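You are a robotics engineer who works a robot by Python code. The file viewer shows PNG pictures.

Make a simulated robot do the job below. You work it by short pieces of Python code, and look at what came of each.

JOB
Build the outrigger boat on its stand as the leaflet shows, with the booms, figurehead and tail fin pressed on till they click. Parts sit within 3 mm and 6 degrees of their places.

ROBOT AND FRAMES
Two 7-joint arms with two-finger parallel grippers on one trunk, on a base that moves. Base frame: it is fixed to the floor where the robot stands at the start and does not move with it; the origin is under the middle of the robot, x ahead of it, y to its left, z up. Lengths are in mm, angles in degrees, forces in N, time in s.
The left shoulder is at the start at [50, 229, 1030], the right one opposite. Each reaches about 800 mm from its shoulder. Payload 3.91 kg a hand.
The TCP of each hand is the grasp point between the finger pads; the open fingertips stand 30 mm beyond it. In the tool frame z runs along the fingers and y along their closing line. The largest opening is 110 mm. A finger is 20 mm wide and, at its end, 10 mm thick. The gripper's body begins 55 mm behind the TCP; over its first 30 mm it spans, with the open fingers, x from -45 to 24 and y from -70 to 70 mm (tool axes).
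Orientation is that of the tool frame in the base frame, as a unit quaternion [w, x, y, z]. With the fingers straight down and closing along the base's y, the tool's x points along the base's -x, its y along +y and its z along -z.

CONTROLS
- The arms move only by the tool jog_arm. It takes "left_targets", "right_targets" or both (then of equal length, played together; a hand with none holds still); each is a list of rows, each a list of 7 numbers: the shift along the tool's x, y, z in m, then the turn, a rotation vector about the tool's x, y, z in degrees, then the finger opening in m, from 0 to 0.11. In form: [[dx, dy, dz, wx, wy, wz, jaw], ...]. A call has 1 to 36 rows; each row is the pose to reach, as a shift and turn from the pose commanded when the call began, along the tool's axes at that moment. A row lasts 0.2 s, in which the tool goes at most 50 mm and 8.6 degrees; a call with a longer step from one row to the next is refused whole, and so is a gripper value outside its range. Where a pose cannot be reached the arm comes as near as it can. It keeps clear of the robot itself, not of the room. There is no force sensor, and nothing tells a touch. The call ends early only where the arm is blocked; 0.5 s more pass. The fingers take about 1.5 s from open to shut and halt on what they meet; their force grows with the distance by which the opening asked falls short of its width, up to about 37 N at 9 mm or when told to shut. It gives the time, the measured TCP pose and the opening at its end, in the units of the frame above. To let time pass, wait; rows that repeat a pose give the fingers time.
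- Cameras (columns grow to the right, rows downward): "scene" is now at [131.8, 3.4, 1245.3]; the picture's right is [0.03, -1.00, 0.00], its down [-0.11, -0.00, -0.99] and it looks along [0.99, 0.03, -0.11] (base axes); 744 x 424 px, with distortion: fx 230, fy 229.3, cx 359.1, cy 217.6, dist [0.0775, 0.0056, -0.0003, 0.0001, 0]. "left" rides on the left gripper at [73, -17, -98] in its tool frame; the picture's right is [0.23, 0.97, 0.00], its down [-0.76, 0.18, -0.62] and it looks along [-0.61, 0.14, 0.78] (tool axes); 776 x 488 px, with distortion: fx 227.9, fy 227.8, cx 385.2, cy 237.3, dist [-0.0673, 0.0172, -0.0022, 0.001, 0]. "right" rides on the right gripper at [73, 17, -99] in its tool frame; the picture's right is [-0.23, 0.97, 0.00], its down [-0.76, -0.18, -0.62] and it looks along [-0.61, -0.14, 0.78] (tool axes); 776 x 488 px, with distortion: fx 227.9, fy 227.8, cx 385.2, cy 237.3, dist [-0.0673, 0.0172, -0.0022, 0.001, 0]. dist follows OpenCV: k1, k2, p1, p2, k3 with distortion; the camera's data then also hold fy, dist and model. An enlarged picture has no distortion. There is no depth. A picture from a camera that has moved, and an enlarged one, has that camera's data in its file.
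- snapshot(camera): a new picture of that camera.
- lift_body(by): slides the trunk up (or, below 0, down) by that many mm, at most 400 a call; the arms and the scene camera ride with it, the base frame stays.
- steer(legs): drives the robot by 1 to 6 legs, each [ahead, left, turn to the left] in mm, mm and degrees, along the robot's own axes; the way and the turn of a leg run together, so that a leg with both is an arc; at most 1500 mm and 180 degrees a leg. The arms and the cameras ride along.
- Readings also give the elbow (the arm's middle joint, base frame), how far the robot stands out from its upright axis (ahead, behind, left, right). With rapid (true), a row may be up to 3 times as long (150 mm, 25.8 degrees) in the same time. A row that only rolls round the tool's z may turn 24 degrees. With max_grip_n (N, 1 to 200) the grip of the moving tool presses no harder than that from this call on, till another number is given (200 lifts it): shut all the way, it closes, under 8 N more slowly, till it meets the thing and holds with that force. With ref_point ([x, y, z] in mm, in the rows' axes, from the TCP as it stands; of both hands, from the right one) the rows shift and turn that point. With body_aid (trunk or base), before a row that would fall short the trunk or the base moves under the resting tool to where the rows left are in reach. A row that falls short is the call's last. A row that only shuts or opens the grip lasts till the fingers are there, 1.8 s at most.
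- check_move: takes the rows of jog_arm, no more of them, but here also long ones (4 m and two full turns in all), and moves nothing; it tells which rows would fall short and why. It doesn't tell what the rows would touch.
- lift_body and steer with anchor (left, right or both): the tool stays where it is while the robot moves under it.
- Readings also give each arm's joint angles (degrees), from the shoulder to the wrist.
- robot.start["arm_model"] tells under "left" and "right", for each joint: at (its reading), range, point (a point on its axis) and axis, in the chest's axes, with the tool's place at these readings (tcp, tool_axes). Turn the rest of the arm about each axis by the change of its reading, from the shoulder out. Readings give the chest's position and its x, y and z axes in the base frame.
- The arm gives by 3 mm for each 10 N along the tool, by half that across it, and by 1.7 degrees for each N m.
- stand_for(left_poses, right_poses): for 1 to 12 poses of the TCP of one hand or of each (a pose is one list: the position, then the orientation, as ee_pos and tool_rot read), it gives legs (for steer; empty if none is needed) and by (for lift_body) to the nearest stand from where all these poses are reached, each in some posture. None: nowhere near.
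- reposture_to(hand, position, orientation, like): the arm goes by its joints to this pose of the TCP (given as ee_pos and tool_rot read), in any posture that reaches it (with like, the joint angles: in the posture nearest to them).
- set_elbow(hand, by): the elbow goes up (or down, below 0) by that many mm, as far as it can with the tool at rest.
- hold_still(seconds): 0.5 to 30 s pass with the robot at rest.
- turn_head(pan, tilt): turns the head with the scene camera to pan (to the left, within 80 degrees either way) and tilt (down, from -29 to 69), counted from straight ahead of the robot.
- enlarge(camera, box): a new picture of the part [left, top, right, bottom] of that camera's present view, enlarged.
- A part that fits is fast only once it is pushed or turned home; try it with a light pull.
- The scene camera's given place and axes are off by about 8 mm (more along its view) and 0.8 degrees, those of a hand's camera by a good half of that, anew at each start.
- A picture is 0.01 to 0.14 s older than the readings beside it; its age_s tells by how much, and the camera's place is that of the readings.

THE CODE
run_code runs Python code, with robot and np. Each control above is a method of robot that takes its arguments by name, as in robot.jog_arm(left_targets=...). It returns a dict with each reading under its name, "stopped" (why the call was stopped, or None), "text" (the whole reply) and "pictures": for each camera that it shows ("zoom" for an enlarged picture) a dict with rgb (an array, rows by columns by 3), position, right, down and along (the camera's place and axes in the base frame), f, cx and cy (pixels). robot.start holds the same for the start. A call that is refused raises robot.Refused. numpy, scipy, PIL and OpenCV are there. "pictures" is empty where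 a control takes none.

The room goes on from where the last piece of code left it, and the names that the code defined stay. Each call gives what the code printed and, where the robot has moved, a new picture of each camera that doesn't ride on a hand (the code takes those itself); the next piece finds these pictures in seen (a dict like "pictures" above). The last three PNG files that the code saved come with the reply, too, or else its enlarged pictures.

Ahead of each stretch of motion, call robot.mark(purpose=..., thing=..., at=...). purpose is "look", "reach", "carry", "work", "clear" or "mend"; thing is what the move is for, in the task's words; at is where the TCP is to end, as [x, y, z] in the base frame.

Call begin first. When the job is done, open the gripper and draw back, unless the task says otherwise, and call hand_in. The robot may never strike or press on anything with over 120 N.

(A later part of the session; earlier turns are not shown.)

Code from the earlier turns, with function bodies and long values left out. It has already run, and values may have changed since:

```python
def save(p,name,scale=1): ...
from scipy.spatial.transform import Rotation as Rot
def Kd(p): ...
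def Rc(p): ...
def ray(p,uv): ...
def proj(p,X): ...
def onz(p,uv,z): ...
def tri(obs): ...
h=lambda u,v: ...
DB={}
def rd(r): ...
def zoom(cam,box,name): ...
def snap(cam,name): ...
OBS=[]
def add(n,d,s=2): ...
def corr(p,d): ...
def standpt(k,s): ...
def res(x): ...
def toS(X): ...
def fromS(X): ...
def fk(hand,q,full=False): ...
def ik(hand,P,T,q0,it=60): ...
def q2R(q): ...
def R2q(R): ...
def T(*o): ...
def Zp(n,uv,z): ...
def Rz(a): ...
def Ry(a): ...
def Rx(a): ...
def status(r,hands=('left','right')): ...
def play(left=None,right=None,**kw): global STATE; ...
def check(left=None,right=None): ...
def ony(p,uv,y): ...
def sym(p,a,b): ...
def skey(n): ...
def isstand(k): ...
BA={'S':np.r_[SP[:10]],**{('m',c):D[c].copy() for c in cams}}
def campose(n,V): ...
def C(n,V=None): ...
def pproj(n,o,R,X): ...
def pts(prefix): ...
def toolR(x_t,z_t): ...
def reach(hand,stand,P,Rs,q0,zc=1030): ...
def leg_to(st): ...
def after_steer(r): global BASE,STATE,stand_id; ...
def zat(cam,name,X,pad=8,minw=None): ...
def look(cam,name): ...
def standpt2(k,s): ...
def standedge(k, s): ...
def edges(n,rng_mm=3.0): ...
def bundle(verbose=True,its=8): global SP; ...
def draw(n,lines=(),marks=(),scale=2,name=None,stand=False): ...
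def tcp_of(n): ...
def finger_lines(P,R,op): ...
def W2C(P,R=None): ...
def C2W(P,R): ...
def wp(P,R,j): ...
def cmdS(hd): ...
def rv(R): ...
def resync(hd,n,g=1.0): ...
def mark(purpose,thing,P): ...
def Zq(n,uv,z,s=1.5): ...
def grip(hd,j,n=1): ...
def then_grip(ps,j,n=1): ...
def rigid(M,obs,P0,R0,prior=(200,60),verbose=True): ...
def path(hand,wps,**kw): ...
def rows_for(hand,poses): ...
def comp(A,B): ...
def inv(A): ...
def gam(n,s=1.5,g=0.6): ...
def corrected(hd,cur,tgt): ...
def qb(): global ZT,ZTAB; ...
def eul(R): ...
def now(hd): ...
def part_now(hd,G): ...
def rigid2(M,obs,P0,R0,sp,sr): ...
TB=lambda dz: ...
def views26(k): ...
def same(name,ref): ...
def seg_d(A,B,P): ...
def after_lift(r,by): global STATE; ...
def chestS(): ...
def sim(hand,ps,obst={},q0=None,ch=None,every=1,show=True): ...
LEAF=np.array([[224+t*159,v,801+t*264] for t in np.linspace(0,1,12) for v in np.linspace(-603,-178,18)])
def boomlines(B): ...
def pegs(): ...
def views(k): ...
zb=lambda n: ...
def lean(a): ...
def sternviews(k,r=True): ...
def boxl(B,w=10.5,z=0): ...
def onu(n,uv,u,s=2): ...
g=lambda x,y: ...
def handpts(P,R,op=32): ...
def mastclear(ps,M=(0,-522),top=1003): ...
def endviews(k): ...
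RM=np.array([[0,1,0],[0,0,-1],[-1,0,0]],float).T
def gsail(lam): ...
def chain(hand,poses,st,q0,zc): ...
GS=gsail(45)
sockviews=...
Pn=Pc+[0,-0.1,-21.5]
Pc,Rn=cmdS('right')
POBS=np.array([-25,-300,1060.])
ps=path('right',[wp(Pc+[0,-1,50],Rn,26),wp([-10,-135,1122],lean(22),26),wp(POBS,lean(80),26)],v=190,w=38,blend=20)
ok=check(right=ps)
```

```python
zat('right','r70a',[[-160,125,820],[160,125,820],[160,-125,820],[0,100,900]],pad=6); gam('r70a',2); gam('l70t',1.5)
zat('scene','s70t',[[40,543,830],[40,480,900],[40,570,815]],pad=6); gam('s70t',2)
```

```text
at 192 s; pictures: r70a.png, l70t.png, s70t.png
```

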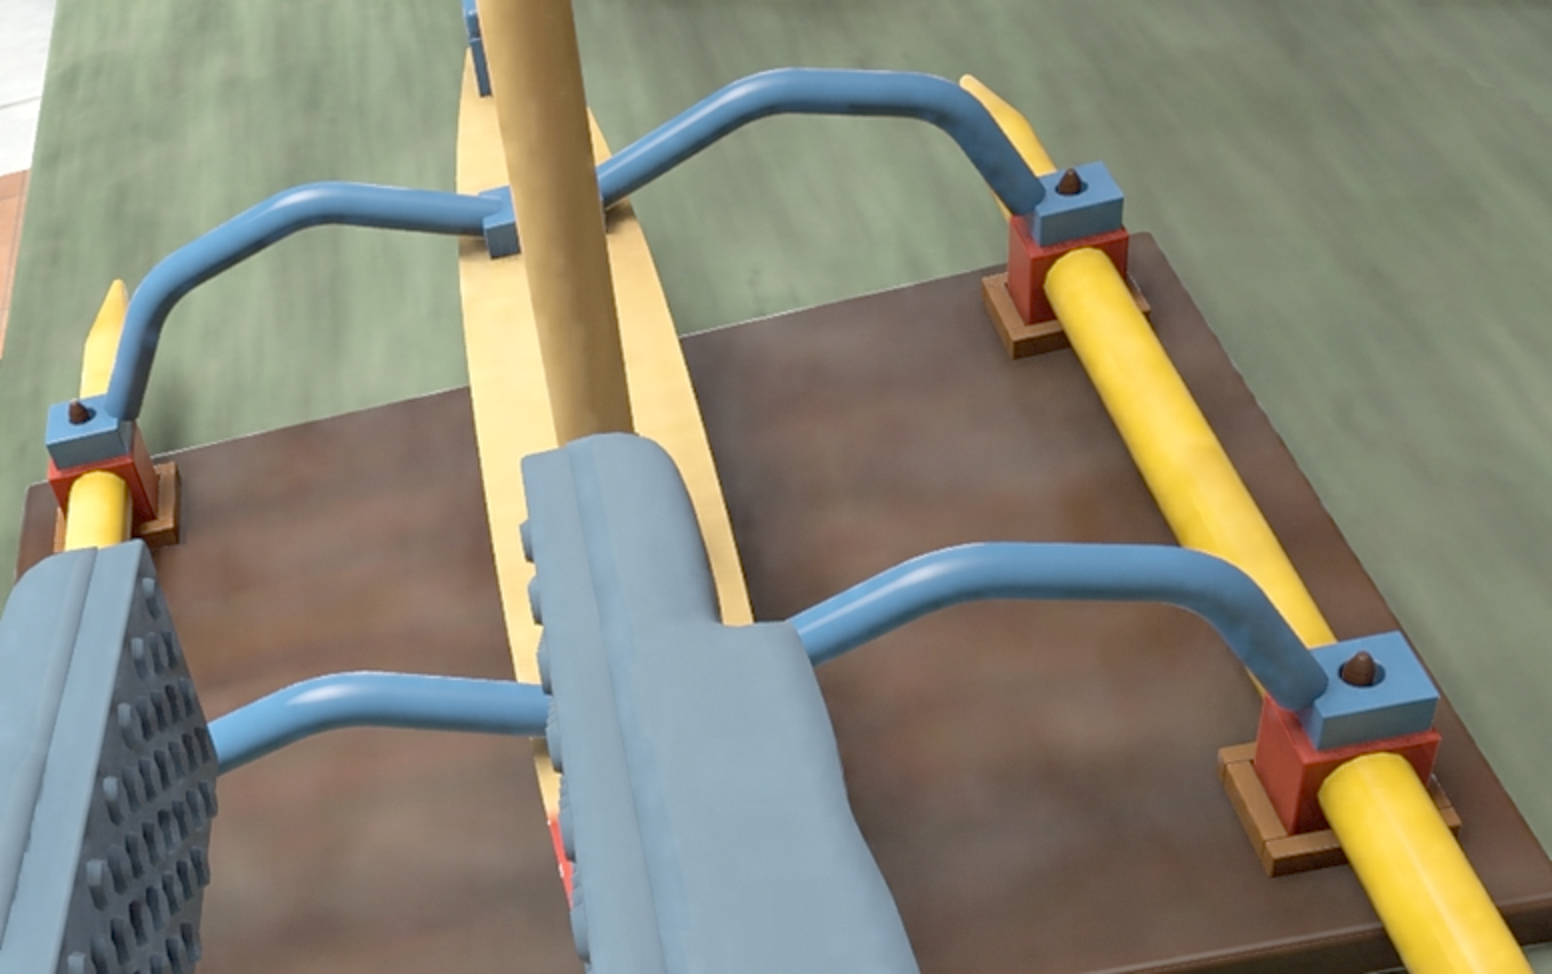

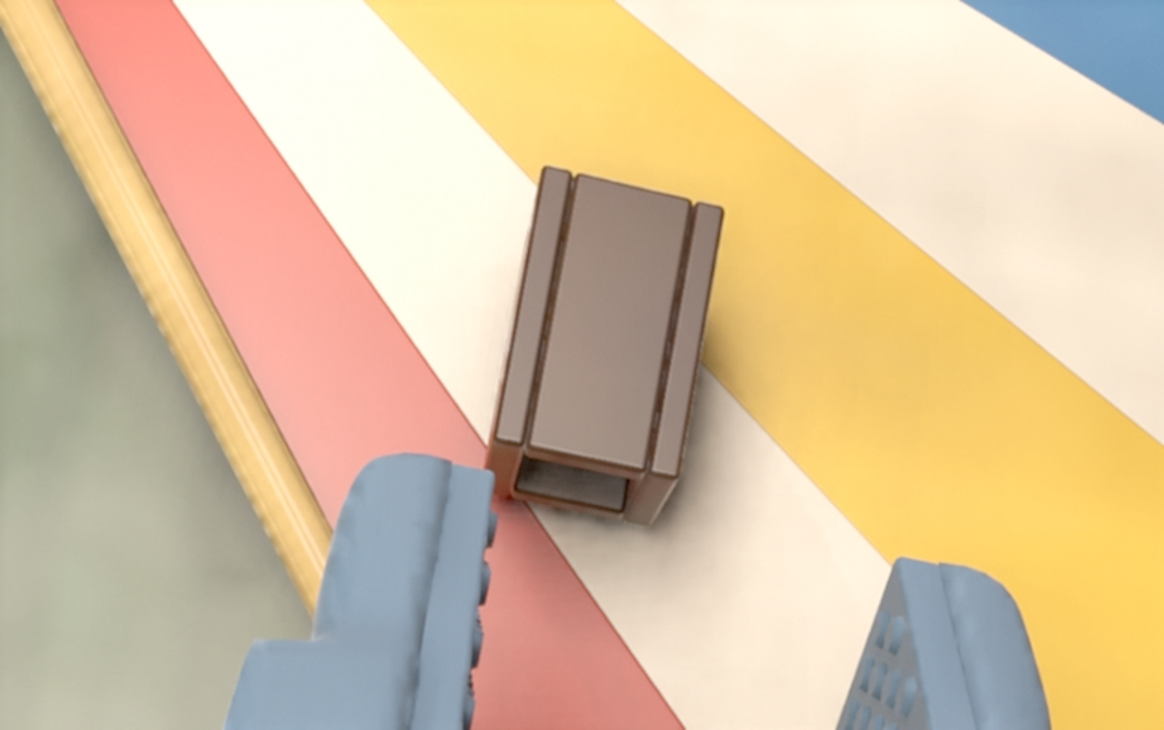

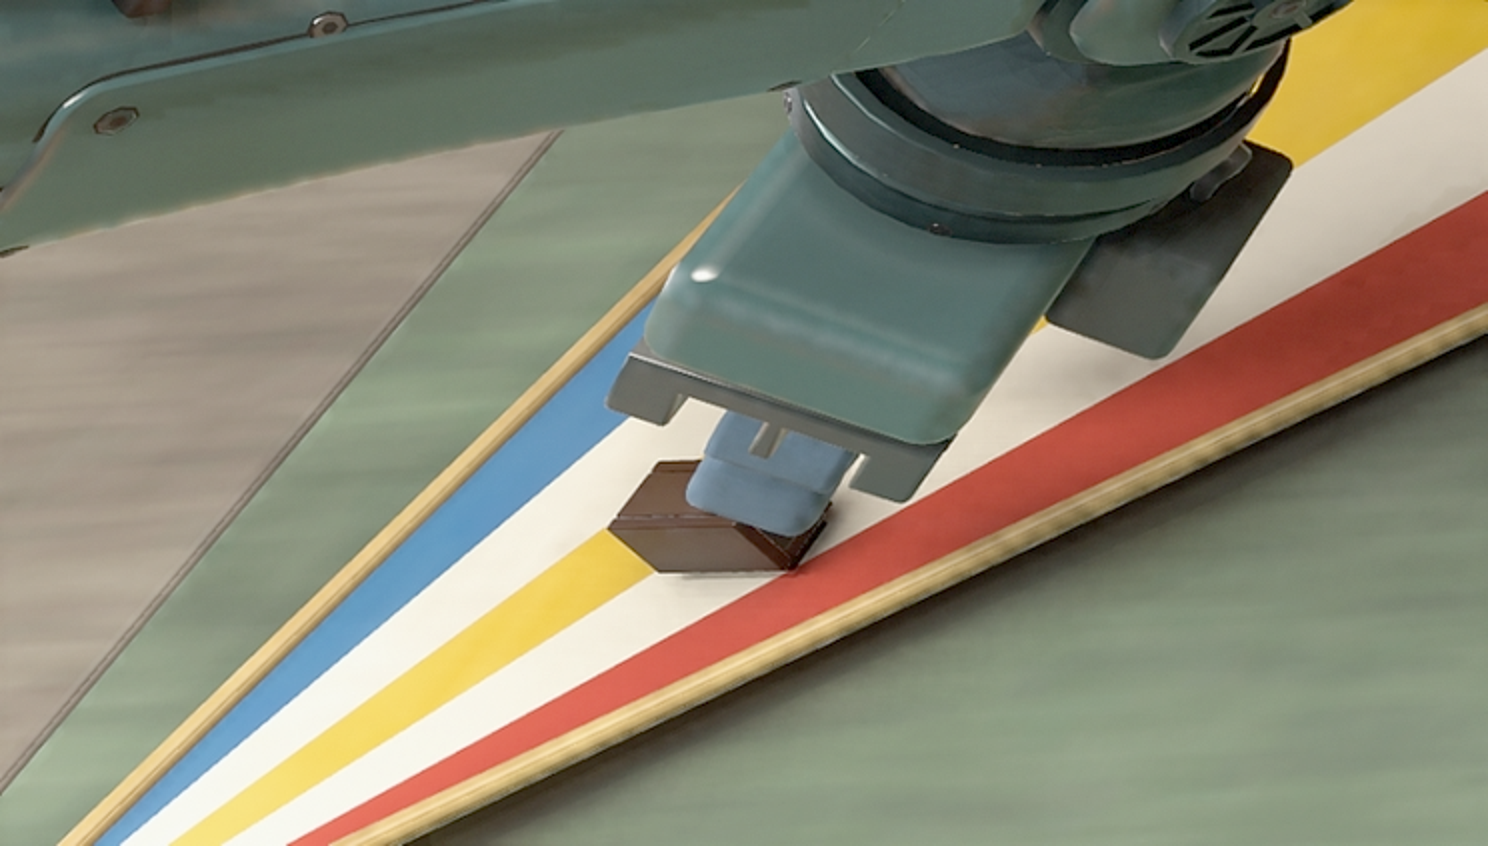

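```python
add('r70a',{'FL.nl':(981,279),'FL.nr':(1011,341),'FR.nl':(1218,749),'FR.nr':(1268,854),'NL.fl':(176,461),'NL.fr':(178,526)},2)
add('r70m',{'M7.c_nr':(563,459),'M7.sh_nr':(601,670),'M7.c_fr':(634,441)},1.5)
add('s70m',{'M7.c_nr':(765,105),'M7.sh_nr':(764,223),'M7.c_fr':(762,68),'FL.nr':(198,545),'FR.nl':(849,511),'H4.pegF':(982,707),'H4.sb_nl':(702,807)},2)
add('l70t',{'Sa.o_nb':(542,166),'Sa.o_fb':(724,207),'Sa.o_nt':(494,440),'Sa.o_ft':(679,478),'Sa.i_ft':(650,527)},1.5)
add('s70t',{'Sa.o_nb':(606,527),'Sa.o_fb':(659,462),'Sa.i_nb':(660,573),'Sa.i_nt':(789,570)},2)
add('s62s',{'Sa.o_nb':(622,418),'Sa.o_fb':(650,380),'Sa.o_ft':(720,378),'Sa.red':(1301,210),'Sa.blue':(896,42),'Sa.rw':(1214,173),'Sa.wy':(1130,138),'Sa.yw':(1050,105),'Sa.apex':(186,733)},2)
add('l30s',{'Sa.apex':(1361,40)},2)
print(edges('r70a')); qb(); pts('M7.'); pts('Sa.')
SLEEVE={f'{a}_{b}{c}':(8.2*sx,12.7*sy,8.2*sz) for a,sz in(('o',1),('i',-1)) for b,sx in(('n',-1),('f',1)) for c,sy in(('t',-1),('b',1))}
obs=[(n,1,{k[3:]:tuple(uv+.5) for m,k,uv in OBS if m==n and k[3:] in SLEEVE and k.startswith('Sa.')}) for n in('l70t','s70t','l54t','s54t','l63t')]
SL0=rigid2(SLEEVE,obs,[39.3,542.7,825.5],np.eye(3),[5,5,5],[1,1,3])
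T70=tcp_of('l70t'); resync('left','l70t',0)
draw('s70t',lines=finger_lines(*T70,30.4)+finger_lines(*T70,50.4),scale=2)
```

```text
1
med res 0.34 stand [806.3  279.21 822.86  13.21 139.9   99.81  37.11  33.11  43.
  bad r70a [('NL.fr', np.float64(2.5))] 0/1 edges
M7.c_fr [   5.54  -54.04 1065.62]
M7.c_nr [  -4.25  -53.88 1065.84]
M7.sh_nr [  -4.07  -53.66 1039.26]
Sa.apex [-71.38 648.22 811.65]
Sa.blue [256.9  580.93 814.76]
Sa.i_ft [ 47.18 529.77 817.73]
Sa.i_nb [ 31.55 555.65 818.39]
Sa.i_nt [ 31.29 530.55 817.11]
Sa.o_fb [ 47.85 554.98 834.73]
Sa.o_ft [ 47.16 529.68 834.3 ]
Sa.o_nb [ 31.27 555.08 835.1 ]
Sa.o_nt [ 30.69 529.98 834.13]
Sa.red [137.68 352.5  813.2 ]
Sa.rw [161.52 397.72 813.52]
Sa.wy [186.33 444.42 812.95]
Sa.yw [208.95 488.85 814.48]
P [ 39.31 542.56 826.33] yaw,pitch(u),roll(v) [-1.41  0.84 -0.4 ] sd [0.04 0.06 0.11 0.21 0.24 0.13] med 0.79 [(('l54t', 'o_nt'), 2.9), (('s54t', 'i_nt'), 2.2), (('l63t', 'i_nt'), 2.7)]
left seen [ 45.23 492.61 869.6 ] minus cmd [ 5.73 -2.79 -4.68] [-0.35  0.3  -0.54]
at 192 s; pictures: s70t_o.png
```

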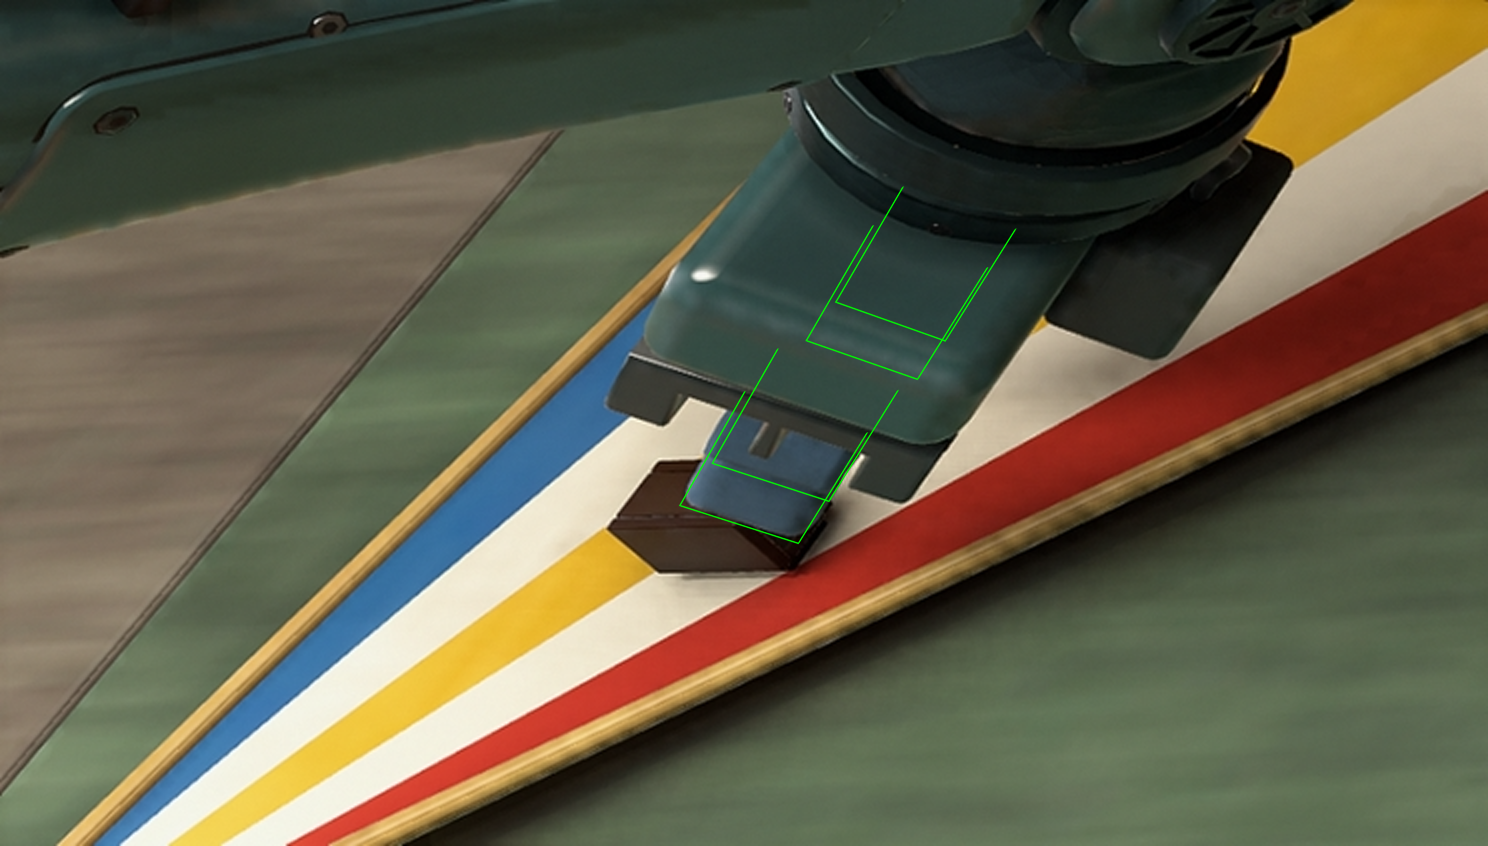

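```python
resync('left','l70t',0.95)
SL0=(SL0[0],Rz(-1.3)); PK=comp(SL0,GS); print(PK[0])
mark('reach','sail',PK[0])
ps=path('left',[wp(PK[0]-24*PK[1][:,2]+[0,0,1.5],PK[1],30),wp(PK[0]+[0,0,0.5],PK[1],30)],v=55,blend=5)
if check(left=ps):
    play(left=ps)
    look('left','L71'); look('scene','S71'); look('right','R71')
    zat('left','l71t',[[40,530,833],[40,556,816],[0,543,815],[80,543,815]],pad=20); gam('l71t',1.5)
    zat('scene','s71t',[[40,543,830],[40,480,900],[40,570,815]],pad=6); gam('s71t',2)
```

```text
left seen [ 45.23 492.61 869.6 ] minus cmd [ 5.73 -2.79 -4.68] [-0.35  0.3  -0.54]
[ 38.9  524.35 845.91]
6 rows: every row is in reach
t=194.0 stopped=None
 left: S=[ 38.87 522.32 847.7 ] err(S)=[-0.95 -1.74  1.29] rot=[ 0.17 -0.22 -0.28] open=30.4 q=[80.5, 48.3, -121.0, 63.1, 55.6, -71.3, -55.9] elbow=[-206.94  422.03 1157.3 ]
 chest=[353.3, 144.4, 1203.2] base=[354.2, 145.7, 13.5]
["left joints allow a turn about the tool's z of: [120.0, -240.0]"]
at 194 s; pictures: scene, l71t.png, s71t.png
```

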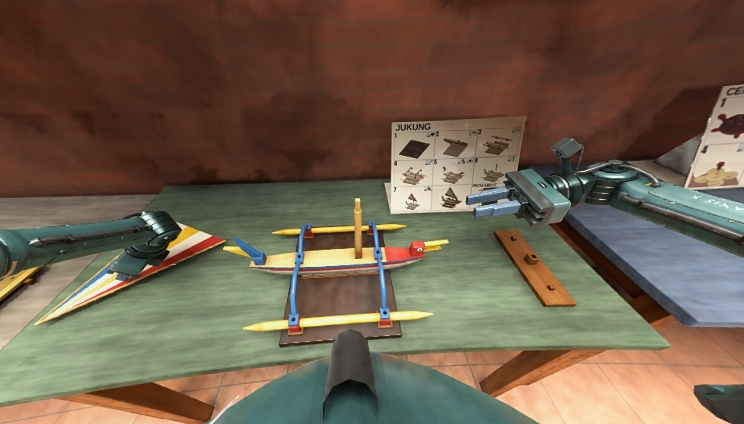

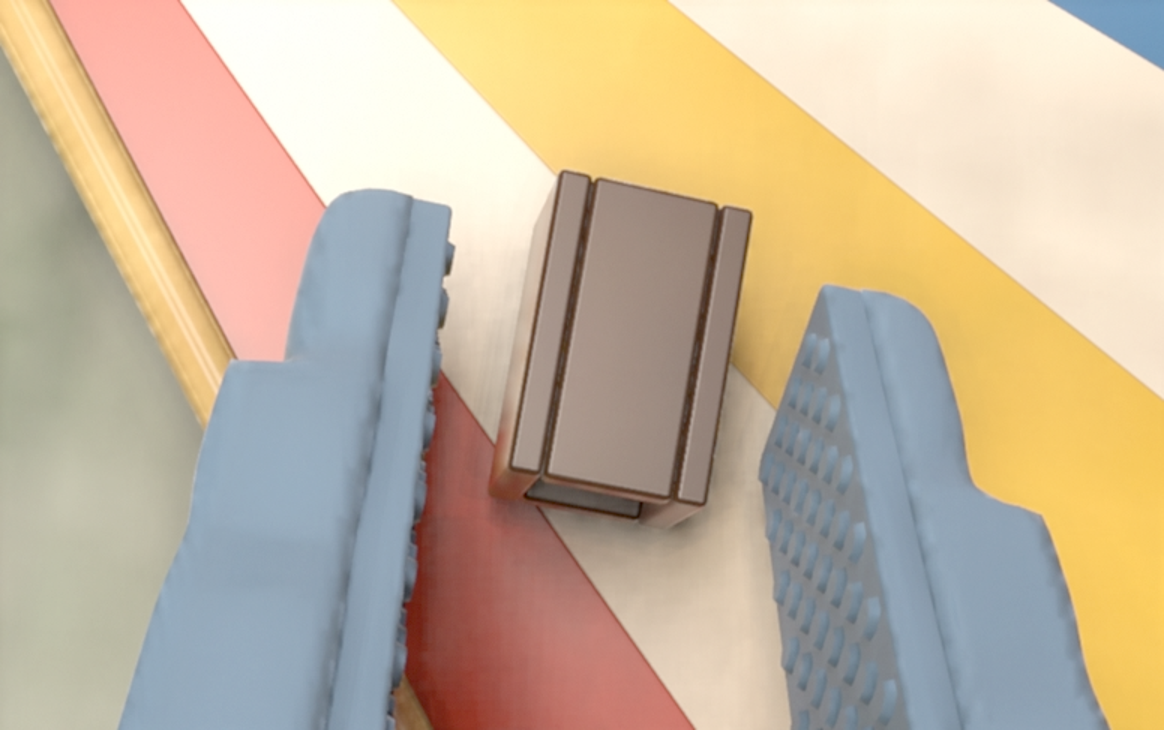

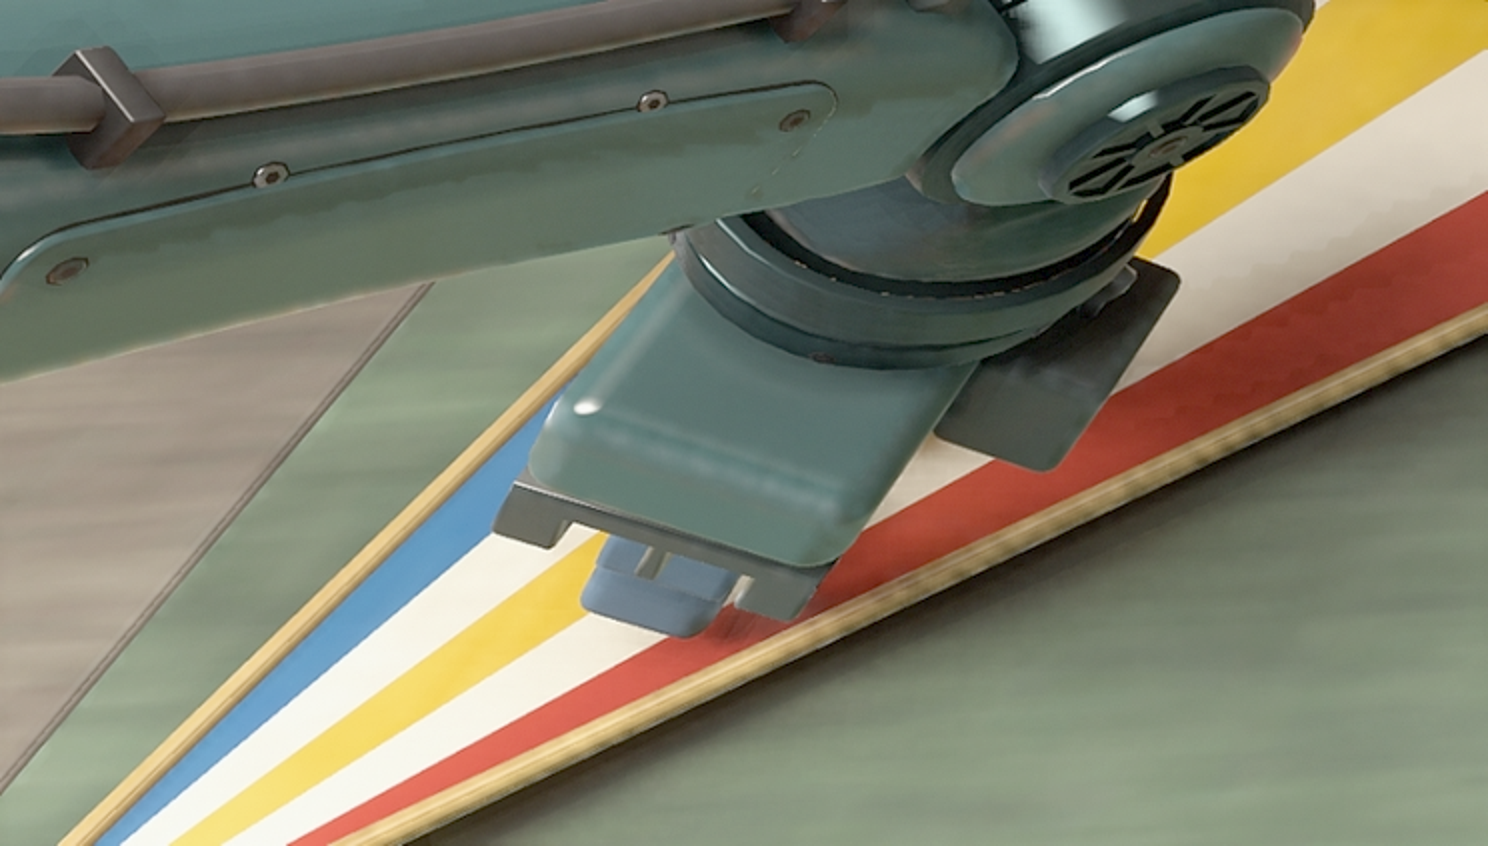

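```python
add('l71t',{'Sa.o_nb':(560,170),'Sa.o_fb':(753,210),'Sa.o_nt':(508,468),'Sa.o_ft':(706,505),'Sa.i_nt':(489,494),'Sa.i_ft':(667,529)},1.5); qb()
T71=tcp_of('l71t'); G=comp(inv(SL0),T71); print(G[0],GS[0],rv(G[1]@GS[1].T),'tip',G[0]+30*G[1][:,2])
```

```text
med res 0.34 stand [806.29 279.15 822.94  13.21 139.89  99.81  37.1   33.11  43.
  bad l71t [('Sa.i_nt', np.float64(2.5))] 0/0 edges
[ -1.05 -19.5   20.53] [  0.   -18.21  19.58] [ 0.09 -0.13 -0.19] tip [-0.93  1.74 -0.65]
at 194 s; pictures: none, as the robot has not moved
```

```python
Pc,Rn=cmdS('left'); Pn=Pc+[0.7,1.2,-1.3]
play(left=then_grip([wp(Pn,Rn,30)],0,1))
look('left','L72'); look('scene','S72')
zat('left','l72t',[[40,530,833],[40,556,816],[0,543,815],[80,543,815]],pad=20); gam('l72t',1.5)
save(DB['L72'],'L72.png',2)
```

```text
t=194.7 stopped=None
 left: S=[ 40.42 525.92 845.9 ] err(S)=[-0.1   0.6   0.79] rot=[ 0.02 -0.27  0.24] open=15.8 q=[80.1, 47.7, -120.8, 61.6, 56.2, -71.2, -56.3] elbow=[-203.39  418.38 1159.1 ]
 chest=[353.3, 144.4, 1203.2] base=[354.2, 145.7, 13.5]
["left joints allow a turn about the tool's z of: [120.0, -240.0]"]
at 195 s; pictures: scene, l72t.png, L72.png
```

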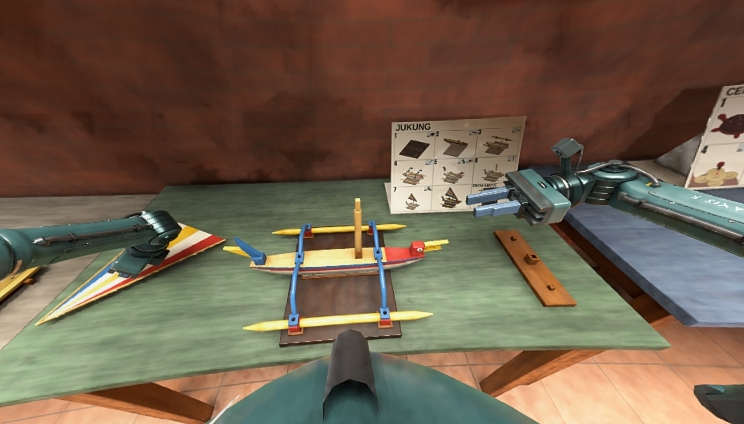

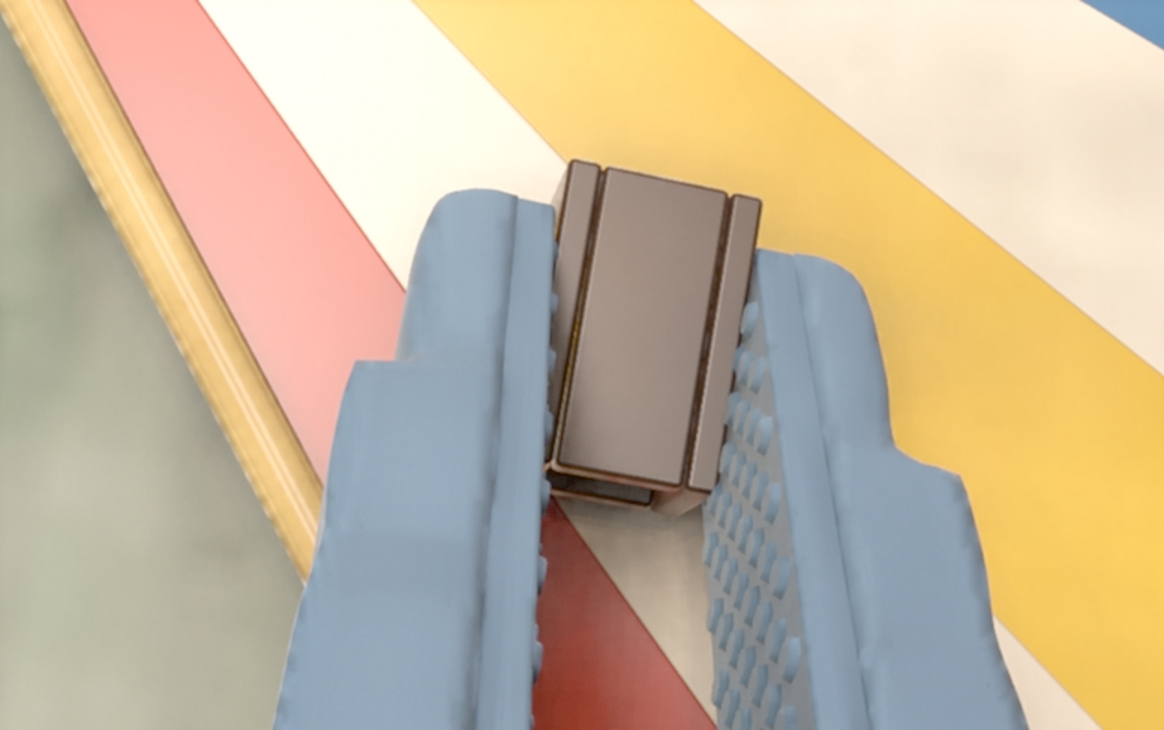

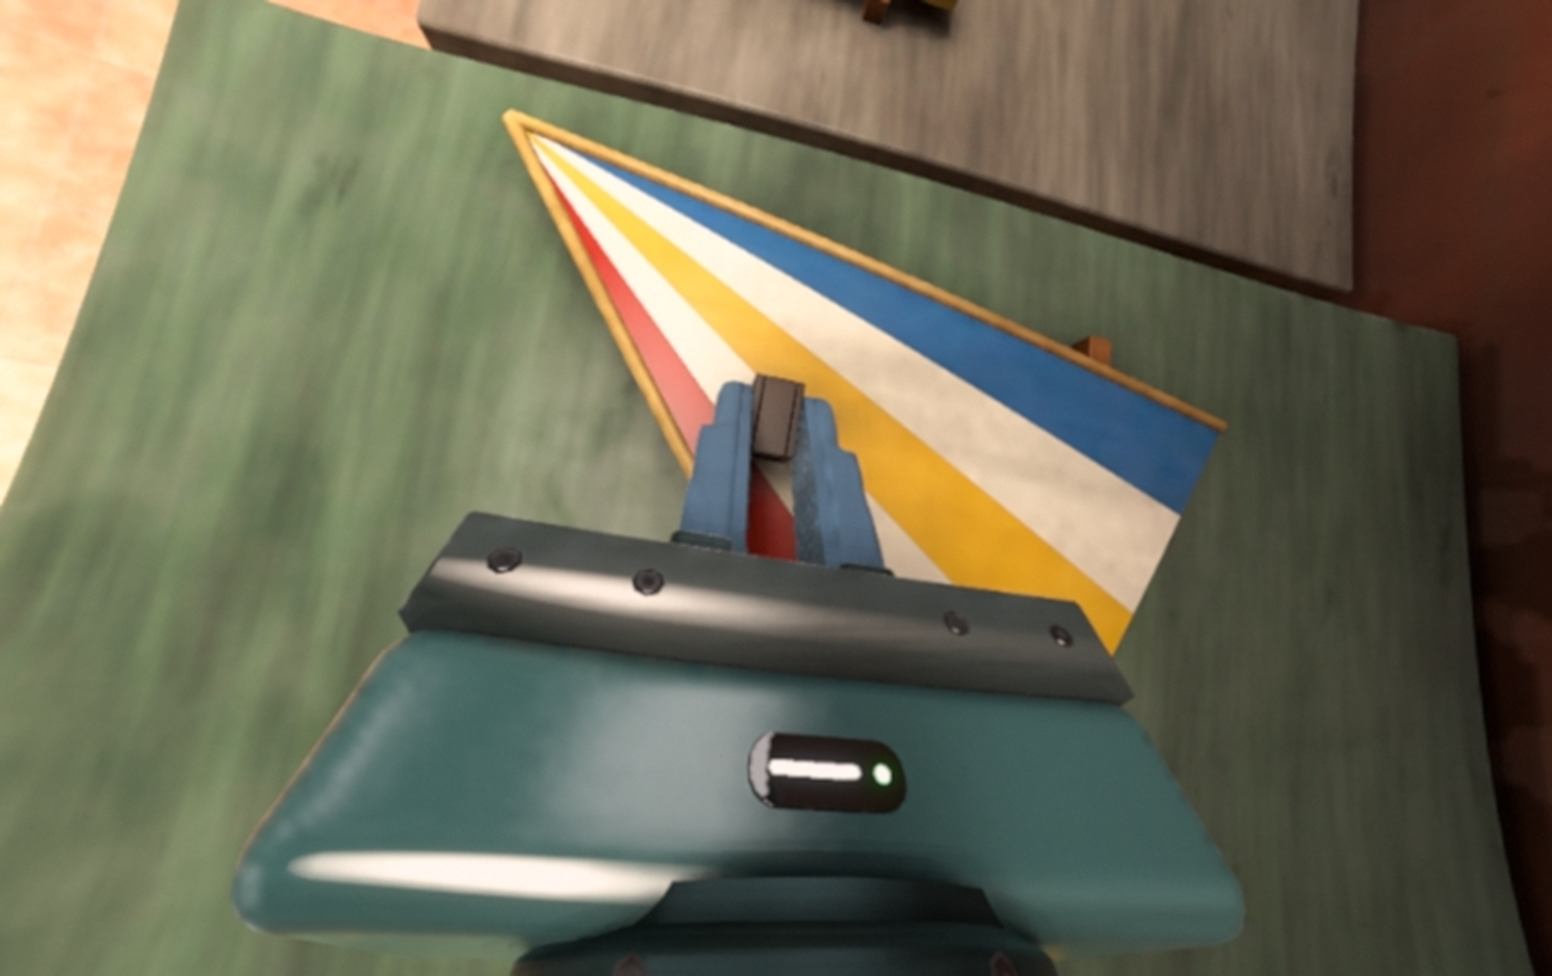

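```python
SI=inv(SL0); SAIL=dict(SLEEVE)
for k in('apex','blue','red'): SAIL[k]=tuple(SI[1]@toS(BA['Sa.'+k])+SI[0]); print(k,np.round(SAIL[k],1))
T72=tcp_of('l72t')
O72=[('l72t',1.5,{'o_nb':(570,159),'o_fb':(763,198),'o_ft':(714,492),'i_ft':(677,517)}),('L72',2,{'apex':(511,114),'blue':(1226,427)})]
S72=rigid2(SAIL,O72,SL0[0],SL0[1],[3,3,2],[0.5,0.5,1])
GS1=comp(inv(S72),T72); print(GS1[0],rv(GS1[1]@GS[1].T))
SLM=(np.array([0.65,-49.05,1052.0]),RM)
MT=comp(SLM,GS1); HV=(MT[0]+[0,0,37],MT[1]); print(MT[0])
P0,R0c=cmdS('left')
def Rmix(t): return Rot.from_rotvec(np.radians(rv(MT[1]@R0c.T))*t).as_matrix()@R0c
w_=[wp(P0+[0,0,45],R0c,0),wp([35,470,1010],Rmix(0.18),0),wp([15,260,1140],Rmix(0.62),0),wp(HV[0]+[0,40,38],Rmix(0.96),0),wp(HV[0]+[0,0,16],MT[1],0),wp(HV[0],MT[1],0)]
ps=path('left',w_,v=170,w=30,blend=22); print(len(ps)); check(left=ps); o=sim('left',ps,{})
tri_=np.array([np.array(SAIL['apex'])*a+np.array(SAIL['blue'])*b+np.array(SAIL['red'])*(1-a-b) for a in np.linspace(0,1,25) for b in np.linspace(0,1,25) if a+b<=1.0001])
BOAT=np.array([[0,226,971],[0,262,941],[0,195,900],[0,210,935],[0,-195,921],[0,-272,920]]+[[u,v,918] for u in(-100,-60,60,100) for v in(-100,100)]+[[0.6,-49,z] for z in np.linspace(900,1067,12)])
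for (P,R,j),oo in zip(ps,o):
    Sx=comp(C2W(P,R),inv(GS1)); X_=tri_@Sx[1].T+Sx[0]; pt=oo[1]
    arm=min(min(seg_d(pt[a],pt[b],x) for x in X_) for a,b in((1,3),(3,5)))
    print(Sx[0].round(),'zmin',round(X_[:,2].min()),'boat',round(np.linalg.norm(X_[:,None]-BOAT,axis=2).min()),'arm',round(arm),'u',X_[:,0].min().round(),X_[:,0].max().round(),'q',oo[0].round().astype(int))
```

```text
apex [-113.1  102.9  -14.3]
blue [216.5  43.2 -11.3]
red [ 102.6 -187.8  -12.9]
P [ 40.25 543.59 828.22] yaw,pitch(u),roll(v) [-0.83  0.07 -0.06] sd [0.08 0.12 0.4  0.24 0.14 0.14] med 1.04 [(('L72', 'apex'), 3.0)]
[ -0.35 -18.08  18.91] [ 0.08 -0.1  -0.29]
[ -18.26  -49.4  1070.08]
26
26 rows: every row is in reach
end q [104.  12. -95. 113.  58. -92. 101.] elbow [-124.  247. 1275.] wrist [-153.  -50. 1242.] maxerr 0.1 0.0 {}
[ 40. 544. 835.] zmin 820 boat 205 arm 178 u -71.0 257.0 q [  81   48 -121   63   56  -72  -57]
[ 40. 543. 860.] zmin 845 boat 191 arm 178 u -71.0 257.0 q [  85   51 -121   67   56  -75  -58]
[ 39. 533. 891.] zmin 869 boat 176 arm 178 u -75.0 255.0 q [  89   54 -119   72   57  -78  -57]
[ 38. 518. 921.] zmin 887 boat 168 arm 178 u -80.0 251.0 q [  93   56 -117   77   60  -82  -55]
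[ 38. 503. 951.] zmin 905 boat 167 arm 178 u -84.0 246.0 q [  97   58 -115   80   62  -85  -52]
[ 37. 487. 979.] zmin 923 boat 171 arm 178 u -86.0 240.0 q [ 100   60 -112   84   65  -89  -49]
[ 35. 465. 998.] zmin 930 boat 169 arm 178 u -88.0 232.0 q [ 102   60 -110   87   67  -91  -44]
[  34.  440. 1012.] zmin 934 boat 159 arm 178 u -88.0 223.0 q [ 103   61 -108   90   70  -92  -38]
[  32.  415. 1026.] zmin 938 boat 146 arm 178 u -88.0 212.0 q [ 104   61 -106   93   73  -93  -31]
[  31.  390. 1041.] zmin 943 boat 131 arm 178 u -85.0 201.0 q [ 105   61 -104   96   75  -94  -24]
[  29.  366. 1055.] zmin 950 boat 113 arm 178 u -82.0 189.0 q [ 106   61 -101   99   77  -94  -17]
[  28.  341. 1070.] zmin 958 boat 95 arm 178 u -77.0 176.0 q [107  60 -99 101  79 -94 -10]
[  27.  316. 1084.] zmin 967 boat 79 arm 178 u -71.0 164.0 q [108  60 -98 104  81 -94  -2]
[  26.  292. 1099.] zmin 977 boat 66 arm 178 u -64.0 157.0 q [109  59 -96 106  82 -93   5]
[  25.  266. 1112.] zmin 988 boat 53 arm 178 u -56.0 147.0 q [110  58 -94 108  83 -93  13]
[  22.  234. 1117.] zmin 990 boat 49 arm 178 u -49.0 136.0 q [110  55 -93 111  82 -91  23]
[  19.  200. 1118.] zmin 991 boat 60 arm 178 u -43.0 123.0 q [109  52 -92 114  81 -90  33]
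[  16.  166. 1119.] zmin 992 boat 77 arm 178 u -36.0 110.0 q [109  48 -92 116  80 -89  43]
[  13.  132. 1120.] zmin 995 boat 95 arm 178 u -29.0 95.0 q [109  44 -91 118  77 -88  53]
[  10.   98. 1122.] zmin 999 boat 64 arm 178 u -21.0 80.0 q [108  39 -91 118  75 -88  63]
[   7.   64. 1123.] zmin 1004 boat 24 arm 178 u -14.0 64.0 q [108  34 -91 118  72 -89  72]
[   4.   30. 1124.] zmin 1009 boat 4 arm 175 u -6.0 47.0 q [108  28 -91 118  69 -90  81]
[   1.   -3. 1124.] zmin 1014 boat 7 arm 170 u 2.0 30.0 q [108  21 -91 116  66 -91  90]
[   0.  -33. 1113.] zmin 1008 boat 12 arm 160 u 10.0 19.0 q [106  15 -93 114  62 -92  97]
[   1.  -47. 1096.] zmin 993 boat 14 arm 155 u 12.0 14.0 q [104  13 -94 113  59 -92 101]
[   1.  -49. 1089.] zmin 986 boat 14 arm 154 u 12.0 15.0 q [104  12 -95 113  58 -92 101]
at 195 s; pictures: scene
```

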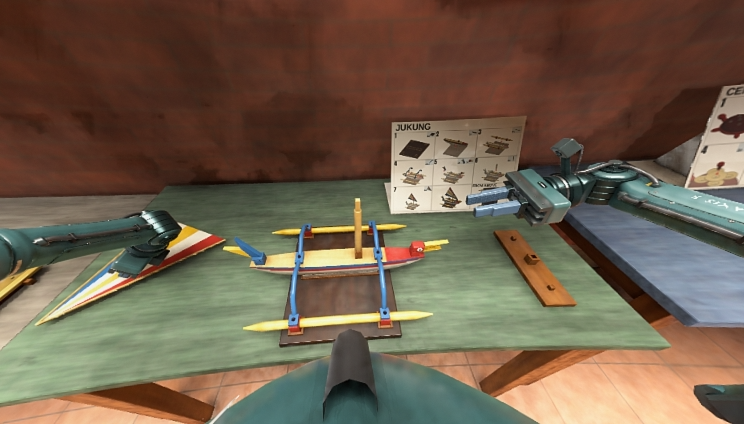

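```python
import inspect
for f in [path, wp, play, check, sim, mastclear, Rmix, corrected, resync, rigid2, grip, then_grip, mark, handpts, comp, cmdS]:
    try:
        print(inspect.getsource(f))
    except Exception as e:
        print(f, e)
print(SLEEVE, SAIL)
print(GS1, SLM, MT, HV)
print(cmdS('left'), cmdS('right'))
print(type(tri_), np.shape(tri_), type(BOAT))
```

```text
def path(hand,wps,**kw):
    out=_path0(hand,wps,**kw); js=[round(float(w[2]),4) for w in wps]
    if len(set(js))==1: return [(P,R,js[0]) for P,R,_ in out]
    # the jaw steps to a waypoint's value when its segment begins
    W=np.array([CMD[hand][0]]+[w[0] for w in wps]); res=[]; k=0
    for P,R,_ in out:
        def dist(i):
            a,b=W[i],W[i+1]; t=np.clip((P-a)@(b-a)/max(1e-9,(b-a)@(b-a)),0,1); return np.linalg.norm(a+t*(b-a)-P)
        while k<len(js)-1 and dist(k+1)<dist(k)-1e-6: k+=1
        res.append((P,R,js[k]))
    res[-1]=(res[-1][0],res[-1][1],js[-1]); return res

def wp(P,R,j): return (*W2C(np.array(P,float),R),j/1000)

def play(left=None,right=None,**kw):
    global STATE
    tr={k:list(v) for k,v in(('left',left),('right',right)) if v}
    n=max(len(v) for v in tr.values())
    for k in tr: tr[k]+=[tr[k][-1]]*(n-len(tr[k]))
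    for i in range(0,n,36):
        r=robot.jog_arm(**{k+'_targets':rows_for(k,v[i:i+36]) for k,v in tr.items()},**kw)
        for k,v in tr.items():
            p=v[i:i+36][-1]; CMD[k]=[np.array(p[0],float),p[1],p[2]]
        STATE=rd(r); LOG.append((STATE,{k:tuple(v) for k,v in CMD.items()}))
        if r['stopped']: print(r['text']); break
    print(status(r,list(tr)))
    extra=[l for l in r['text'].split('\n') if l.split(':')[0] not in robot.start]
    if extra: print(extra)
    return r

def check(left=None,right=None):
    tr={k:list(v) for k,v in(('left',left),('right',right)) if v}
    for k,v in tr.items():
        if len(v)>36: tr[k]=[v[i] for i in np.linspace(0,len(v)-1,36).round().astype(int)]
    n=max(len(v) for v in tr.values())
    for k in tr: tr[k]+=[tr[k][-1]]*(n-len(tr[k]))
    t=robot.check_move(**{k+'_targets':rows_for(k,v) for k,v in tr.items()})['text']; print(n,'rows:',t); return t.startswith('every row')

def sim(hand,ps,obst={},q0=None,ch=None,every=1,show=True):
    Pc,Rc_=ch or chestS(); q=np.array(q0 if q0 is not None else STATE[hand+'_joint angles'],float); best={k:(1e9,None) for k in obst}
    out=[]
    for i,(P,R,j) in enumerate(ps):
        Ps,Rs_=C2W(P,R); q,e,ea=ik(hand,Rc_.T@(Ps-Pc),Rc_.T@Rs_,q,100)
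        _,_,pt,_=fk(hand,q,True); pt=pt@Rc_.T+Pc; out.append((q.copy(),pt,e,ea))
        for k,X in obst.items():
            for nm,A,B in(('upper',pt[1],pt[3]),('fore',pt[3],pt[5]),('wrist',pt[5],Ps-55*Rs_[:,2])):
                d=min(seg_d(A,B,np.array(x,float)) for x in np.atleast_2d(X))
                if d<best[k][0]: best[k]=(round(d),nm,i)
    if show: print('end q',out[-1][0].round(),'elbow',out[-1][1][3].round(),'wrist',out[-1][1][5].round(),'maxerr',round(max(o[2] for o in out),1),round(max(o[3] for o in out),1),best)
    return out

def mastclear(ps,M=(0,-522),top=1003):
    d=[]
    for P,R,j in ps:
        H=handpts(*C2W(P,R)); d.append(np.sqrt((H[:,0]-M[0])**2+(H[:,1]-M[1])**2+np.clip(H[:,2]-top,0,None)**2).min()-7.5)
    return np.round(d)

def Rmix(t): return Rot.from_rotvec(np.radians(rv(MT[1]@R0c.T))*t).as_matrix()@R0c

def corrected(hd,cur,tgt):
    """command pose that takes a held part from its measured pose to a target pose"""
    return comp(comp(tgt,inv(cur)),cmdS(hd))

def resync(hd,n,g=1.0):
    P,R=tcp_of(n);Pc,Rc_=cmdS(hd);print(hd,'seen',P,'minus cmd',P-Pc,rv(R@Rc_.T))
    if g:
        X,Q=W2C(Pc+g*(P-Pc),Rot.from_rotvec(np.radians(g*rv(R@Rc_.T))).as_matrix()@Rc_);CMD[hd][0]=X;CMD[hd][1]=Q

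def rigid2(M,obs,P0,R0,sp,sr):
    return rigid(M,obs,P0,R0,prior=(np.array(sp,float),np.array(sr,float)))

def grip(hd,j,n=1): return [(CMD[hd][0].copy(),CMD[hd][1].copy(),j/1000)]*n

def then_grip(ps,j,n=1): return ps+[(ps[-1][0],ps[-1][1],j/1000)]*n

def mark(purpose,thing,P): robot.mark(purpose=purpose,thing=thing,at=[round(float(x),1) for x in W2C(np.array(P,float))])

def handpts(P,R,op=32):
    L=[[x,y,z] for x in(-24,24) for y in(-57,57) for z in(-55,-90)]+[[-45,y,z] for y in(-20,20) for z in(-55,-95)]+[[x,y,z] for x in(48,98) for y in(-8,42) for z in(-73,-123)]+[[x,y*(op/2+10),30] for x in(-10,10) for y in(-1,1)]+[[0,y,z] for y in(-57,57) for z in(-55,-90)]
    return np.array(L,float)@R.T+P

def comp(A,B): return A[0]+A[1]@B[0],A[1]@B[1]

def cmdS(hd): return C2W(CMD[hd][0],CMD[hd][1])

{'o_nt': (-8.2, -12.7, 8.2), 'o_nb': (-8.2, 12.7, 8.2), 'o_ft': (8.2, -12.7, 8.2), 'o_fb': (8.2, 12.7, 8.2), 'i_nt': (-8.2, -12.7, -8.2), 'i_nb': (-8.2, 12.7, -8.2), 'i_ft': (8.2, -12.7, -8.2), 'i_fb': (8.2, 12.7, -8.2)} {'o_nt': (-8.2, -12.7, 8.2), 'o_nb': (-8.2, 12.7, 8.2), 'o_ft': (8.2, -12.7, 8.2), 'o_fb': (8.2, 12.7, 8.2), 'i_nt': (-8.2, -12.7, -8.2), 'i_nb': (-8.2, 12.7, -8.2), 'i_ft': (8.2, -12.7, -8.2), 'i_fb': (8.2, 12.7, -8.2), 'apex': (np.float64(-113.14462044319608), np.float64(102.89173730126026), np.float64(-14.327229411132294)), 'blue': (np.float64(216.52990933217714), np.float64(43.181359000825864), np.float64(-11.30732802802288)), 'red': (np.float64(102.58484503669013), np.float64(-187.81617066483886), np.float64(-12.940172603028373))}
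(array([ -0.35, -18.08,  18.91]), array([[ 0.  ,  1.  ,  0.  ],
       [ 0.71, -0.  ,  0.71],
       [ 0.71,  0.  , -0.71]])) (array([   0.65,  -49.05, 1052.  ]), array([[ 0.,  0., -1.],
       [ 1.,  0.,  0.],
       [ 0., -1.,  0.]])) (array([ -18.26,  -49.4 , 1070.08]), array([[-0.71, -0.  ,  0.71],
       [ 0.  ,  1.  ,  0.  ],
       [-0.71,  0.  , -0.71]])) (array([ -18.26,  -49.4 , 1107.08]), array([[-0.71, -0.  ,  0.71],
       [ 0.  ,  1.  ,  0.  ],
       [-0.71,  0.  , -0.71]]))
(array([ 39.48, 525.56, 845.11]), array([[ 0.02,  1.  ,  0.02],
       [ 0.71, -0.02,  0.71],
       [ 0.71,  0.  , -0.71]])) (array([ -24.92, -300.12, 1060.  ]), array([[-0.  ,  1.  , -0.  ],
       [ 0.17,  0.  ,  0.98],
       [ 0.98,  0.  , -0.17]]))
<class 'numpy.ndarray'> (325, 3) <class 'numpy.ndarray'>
at 195 s; pictures: none, as the robot has not moved
```

```python
print(BOAT.shape, BOAT.min(0), BOAT.max(0))
MASTP=np.array([[0.65,-49.05,z] for z in np.arange(880,1068,3.)])
def simsail(ps,verbose=True):
    rows=[]
    for i,(P,R,j) in enumerate(ps):
        tc=C2W(P,R); sl=comp(tc,inv(GS1)); X=tri_@sl[1].T+sl[0]
        dm=np.min(np.linalg.norm(X[:,None]-MASTP[None],axis=2))
        db=np.min(np.linalg.norm(X[:,None]-BOAT[None],axis=2))
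        H=handpts(*tc); dh=np.min(np.linalg.norm(H[:,None]-MASTP[None],axis=2))
        rows.append((i,sl[0].round(),round(dm),round(db),round(X[:,2].min()),round(dh)))
    if verbose:
        for r_ in rows: print(r_)
    return rows
P0s,R0s=cmdS('left')
h=HV[0]
w_=[wp(P0s+[0,0,45],R0c,0),wp((40,470,1010),Rmix(.18),0),wp((45,280,1140),Rmix(.64),0),wp(h+[48,80,42],Rmix(.98),0),wp(h+[26,6,24],MT[1],0),wp(h+[0,0,10],MT[1],0),wp(h,MT[1],0)]
ps_=path('left',w_,v=170,w=30,blend=22)
print(len(ps_)); simsail(ps_); check(left=ps_); o_=sim('left',ps_,{'mast':MASTP[::6],'boat':BOAT[::3]})
```

```text
(26, 3) [-100. -272.  900.] [ 100.  262. 1067.]
28
(0, array([ 40., 544., 834.]), 430, 205, 820, 476)
(1, array([ 40., 543., 859.]), 427, 192, 844, 476)
(2, array([ 40., 534., 890.]), 423, 177, 868, 468)
(3, array([ 41., 519., 919.]), 418, 170, 886, 456)
(4, array([ 41., 504., 948.]), 415, 169, 903, 443)
(5, array([ 41., 489., 977.]), 413, 174, 921, 431)
(6, array([ 42., 470., 996.]), 409, 174, 930, 417)
(7, array([  43.,  449., 1009.]), 404, 168, 932, 401)
(8, array([  45.,  427., 1023.]), 402, 157, 936, 386)
(9, array([  46.,  406., 1036.]), 399, 144, 940, 371)
(10, array([  47.,  385., 1049.]), 391, 126, 946, 354)
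(11, array([  49.,  364., 1063.]), 379, 106, 952, 339)
(12, array([  50.,  343., 1077.]), 363, 83, 960, 325)
(13, array([  52.,  322., 1090.]), 342, 61, 969, 310)
(14, array([  54.,  301., 1104.]), 315, 49, 980, 296)
(15, array([  55.,  277., 1115.]), 278, 26, 989, 279)
(16, array([  54.,  244., 1118.]), 235, 37, 991, 253)
(17, array([  53.,  211., 1120.]), 191, 63, 993, 227)
(18, array([  52.,  177., 1122.]), 148, 87, 996, 202)
(19, array([  51.,  144., 1124.]), 107, 100, 1001, 177)
(20, array([  51.,  110., 1126.]), 71, 71, 1007, 149)
(21, array([  50.,   77., 1128.]), 48, 48, 1013, 120)
(22, array([  48.,   44., 1129.]), 53, 53, 1021, 95)
(23, array([  43.,   12., 1126.]), 53, 54, 1021, 71)
(24, array([  34.,  -19., 1119.]), 46, 46, 1015, 51)
(25, array([  19.,  -43., 1109.]), 32, 32, 1006, 41)
(26, array([   5.,  -48., 1095.]), 17, 18, 992, 31)
(27, array([   1.,  -49., 1089.]), 13, 14, 986, 29)
28 rows: every row is in reach
end q [103.  12. -94. 113.  57. -93. 101.] elbow [-122.  248. 1268.] wrist [-153.  -50. 1242.] maxerr 0.1 0.0 {'mast': (104, 'wrist', 27), 'boat': (110, 'wrist', 27)}
at 195 s; pictures: scene
```

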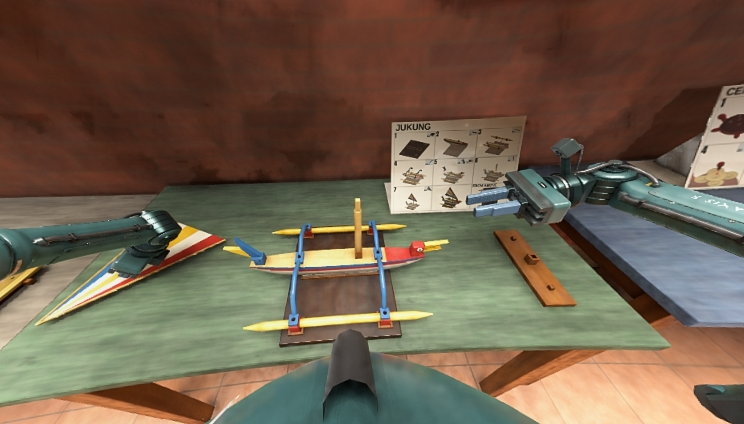

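```python
look('left','l80a')
ps_=path('left',[wp(P0s+[0,0,45],R0c,0)],v=80,w=20)
mark('carry','sail',MT[0]); r=play(left=ps_)
look('left','l80b'); look('scene','s80b')
a_=DB['l80a']['rgb']; b_=DB['l80b']['rgb']
from PIL import Image
Image.fromarray(np.vstack([a_,b_])).resize((1164,1464)).save('/tmp/cmp.png')
```

```text
t=196.2 stopped=None
 left: S=[ 38.71 525.19 892.  ] err(S)=[-1.82 -0.13  1.89] rot=[ 0.11 -0.33  0.2 ] open=15.8 q=[85.8, 51.9, -119.7, 68.5, 55.4, -76.5, -58.3] elbow=[-220.51  436.46 1180.  ]
 chest=[353.3, 144.4, 1203.2] base=[354.2, 145.7, 13.5]
["left joints allow a turn about the tool's z of: [110.0, -240.0]"]
at 196 s; pictures: scene, cmp.png
```

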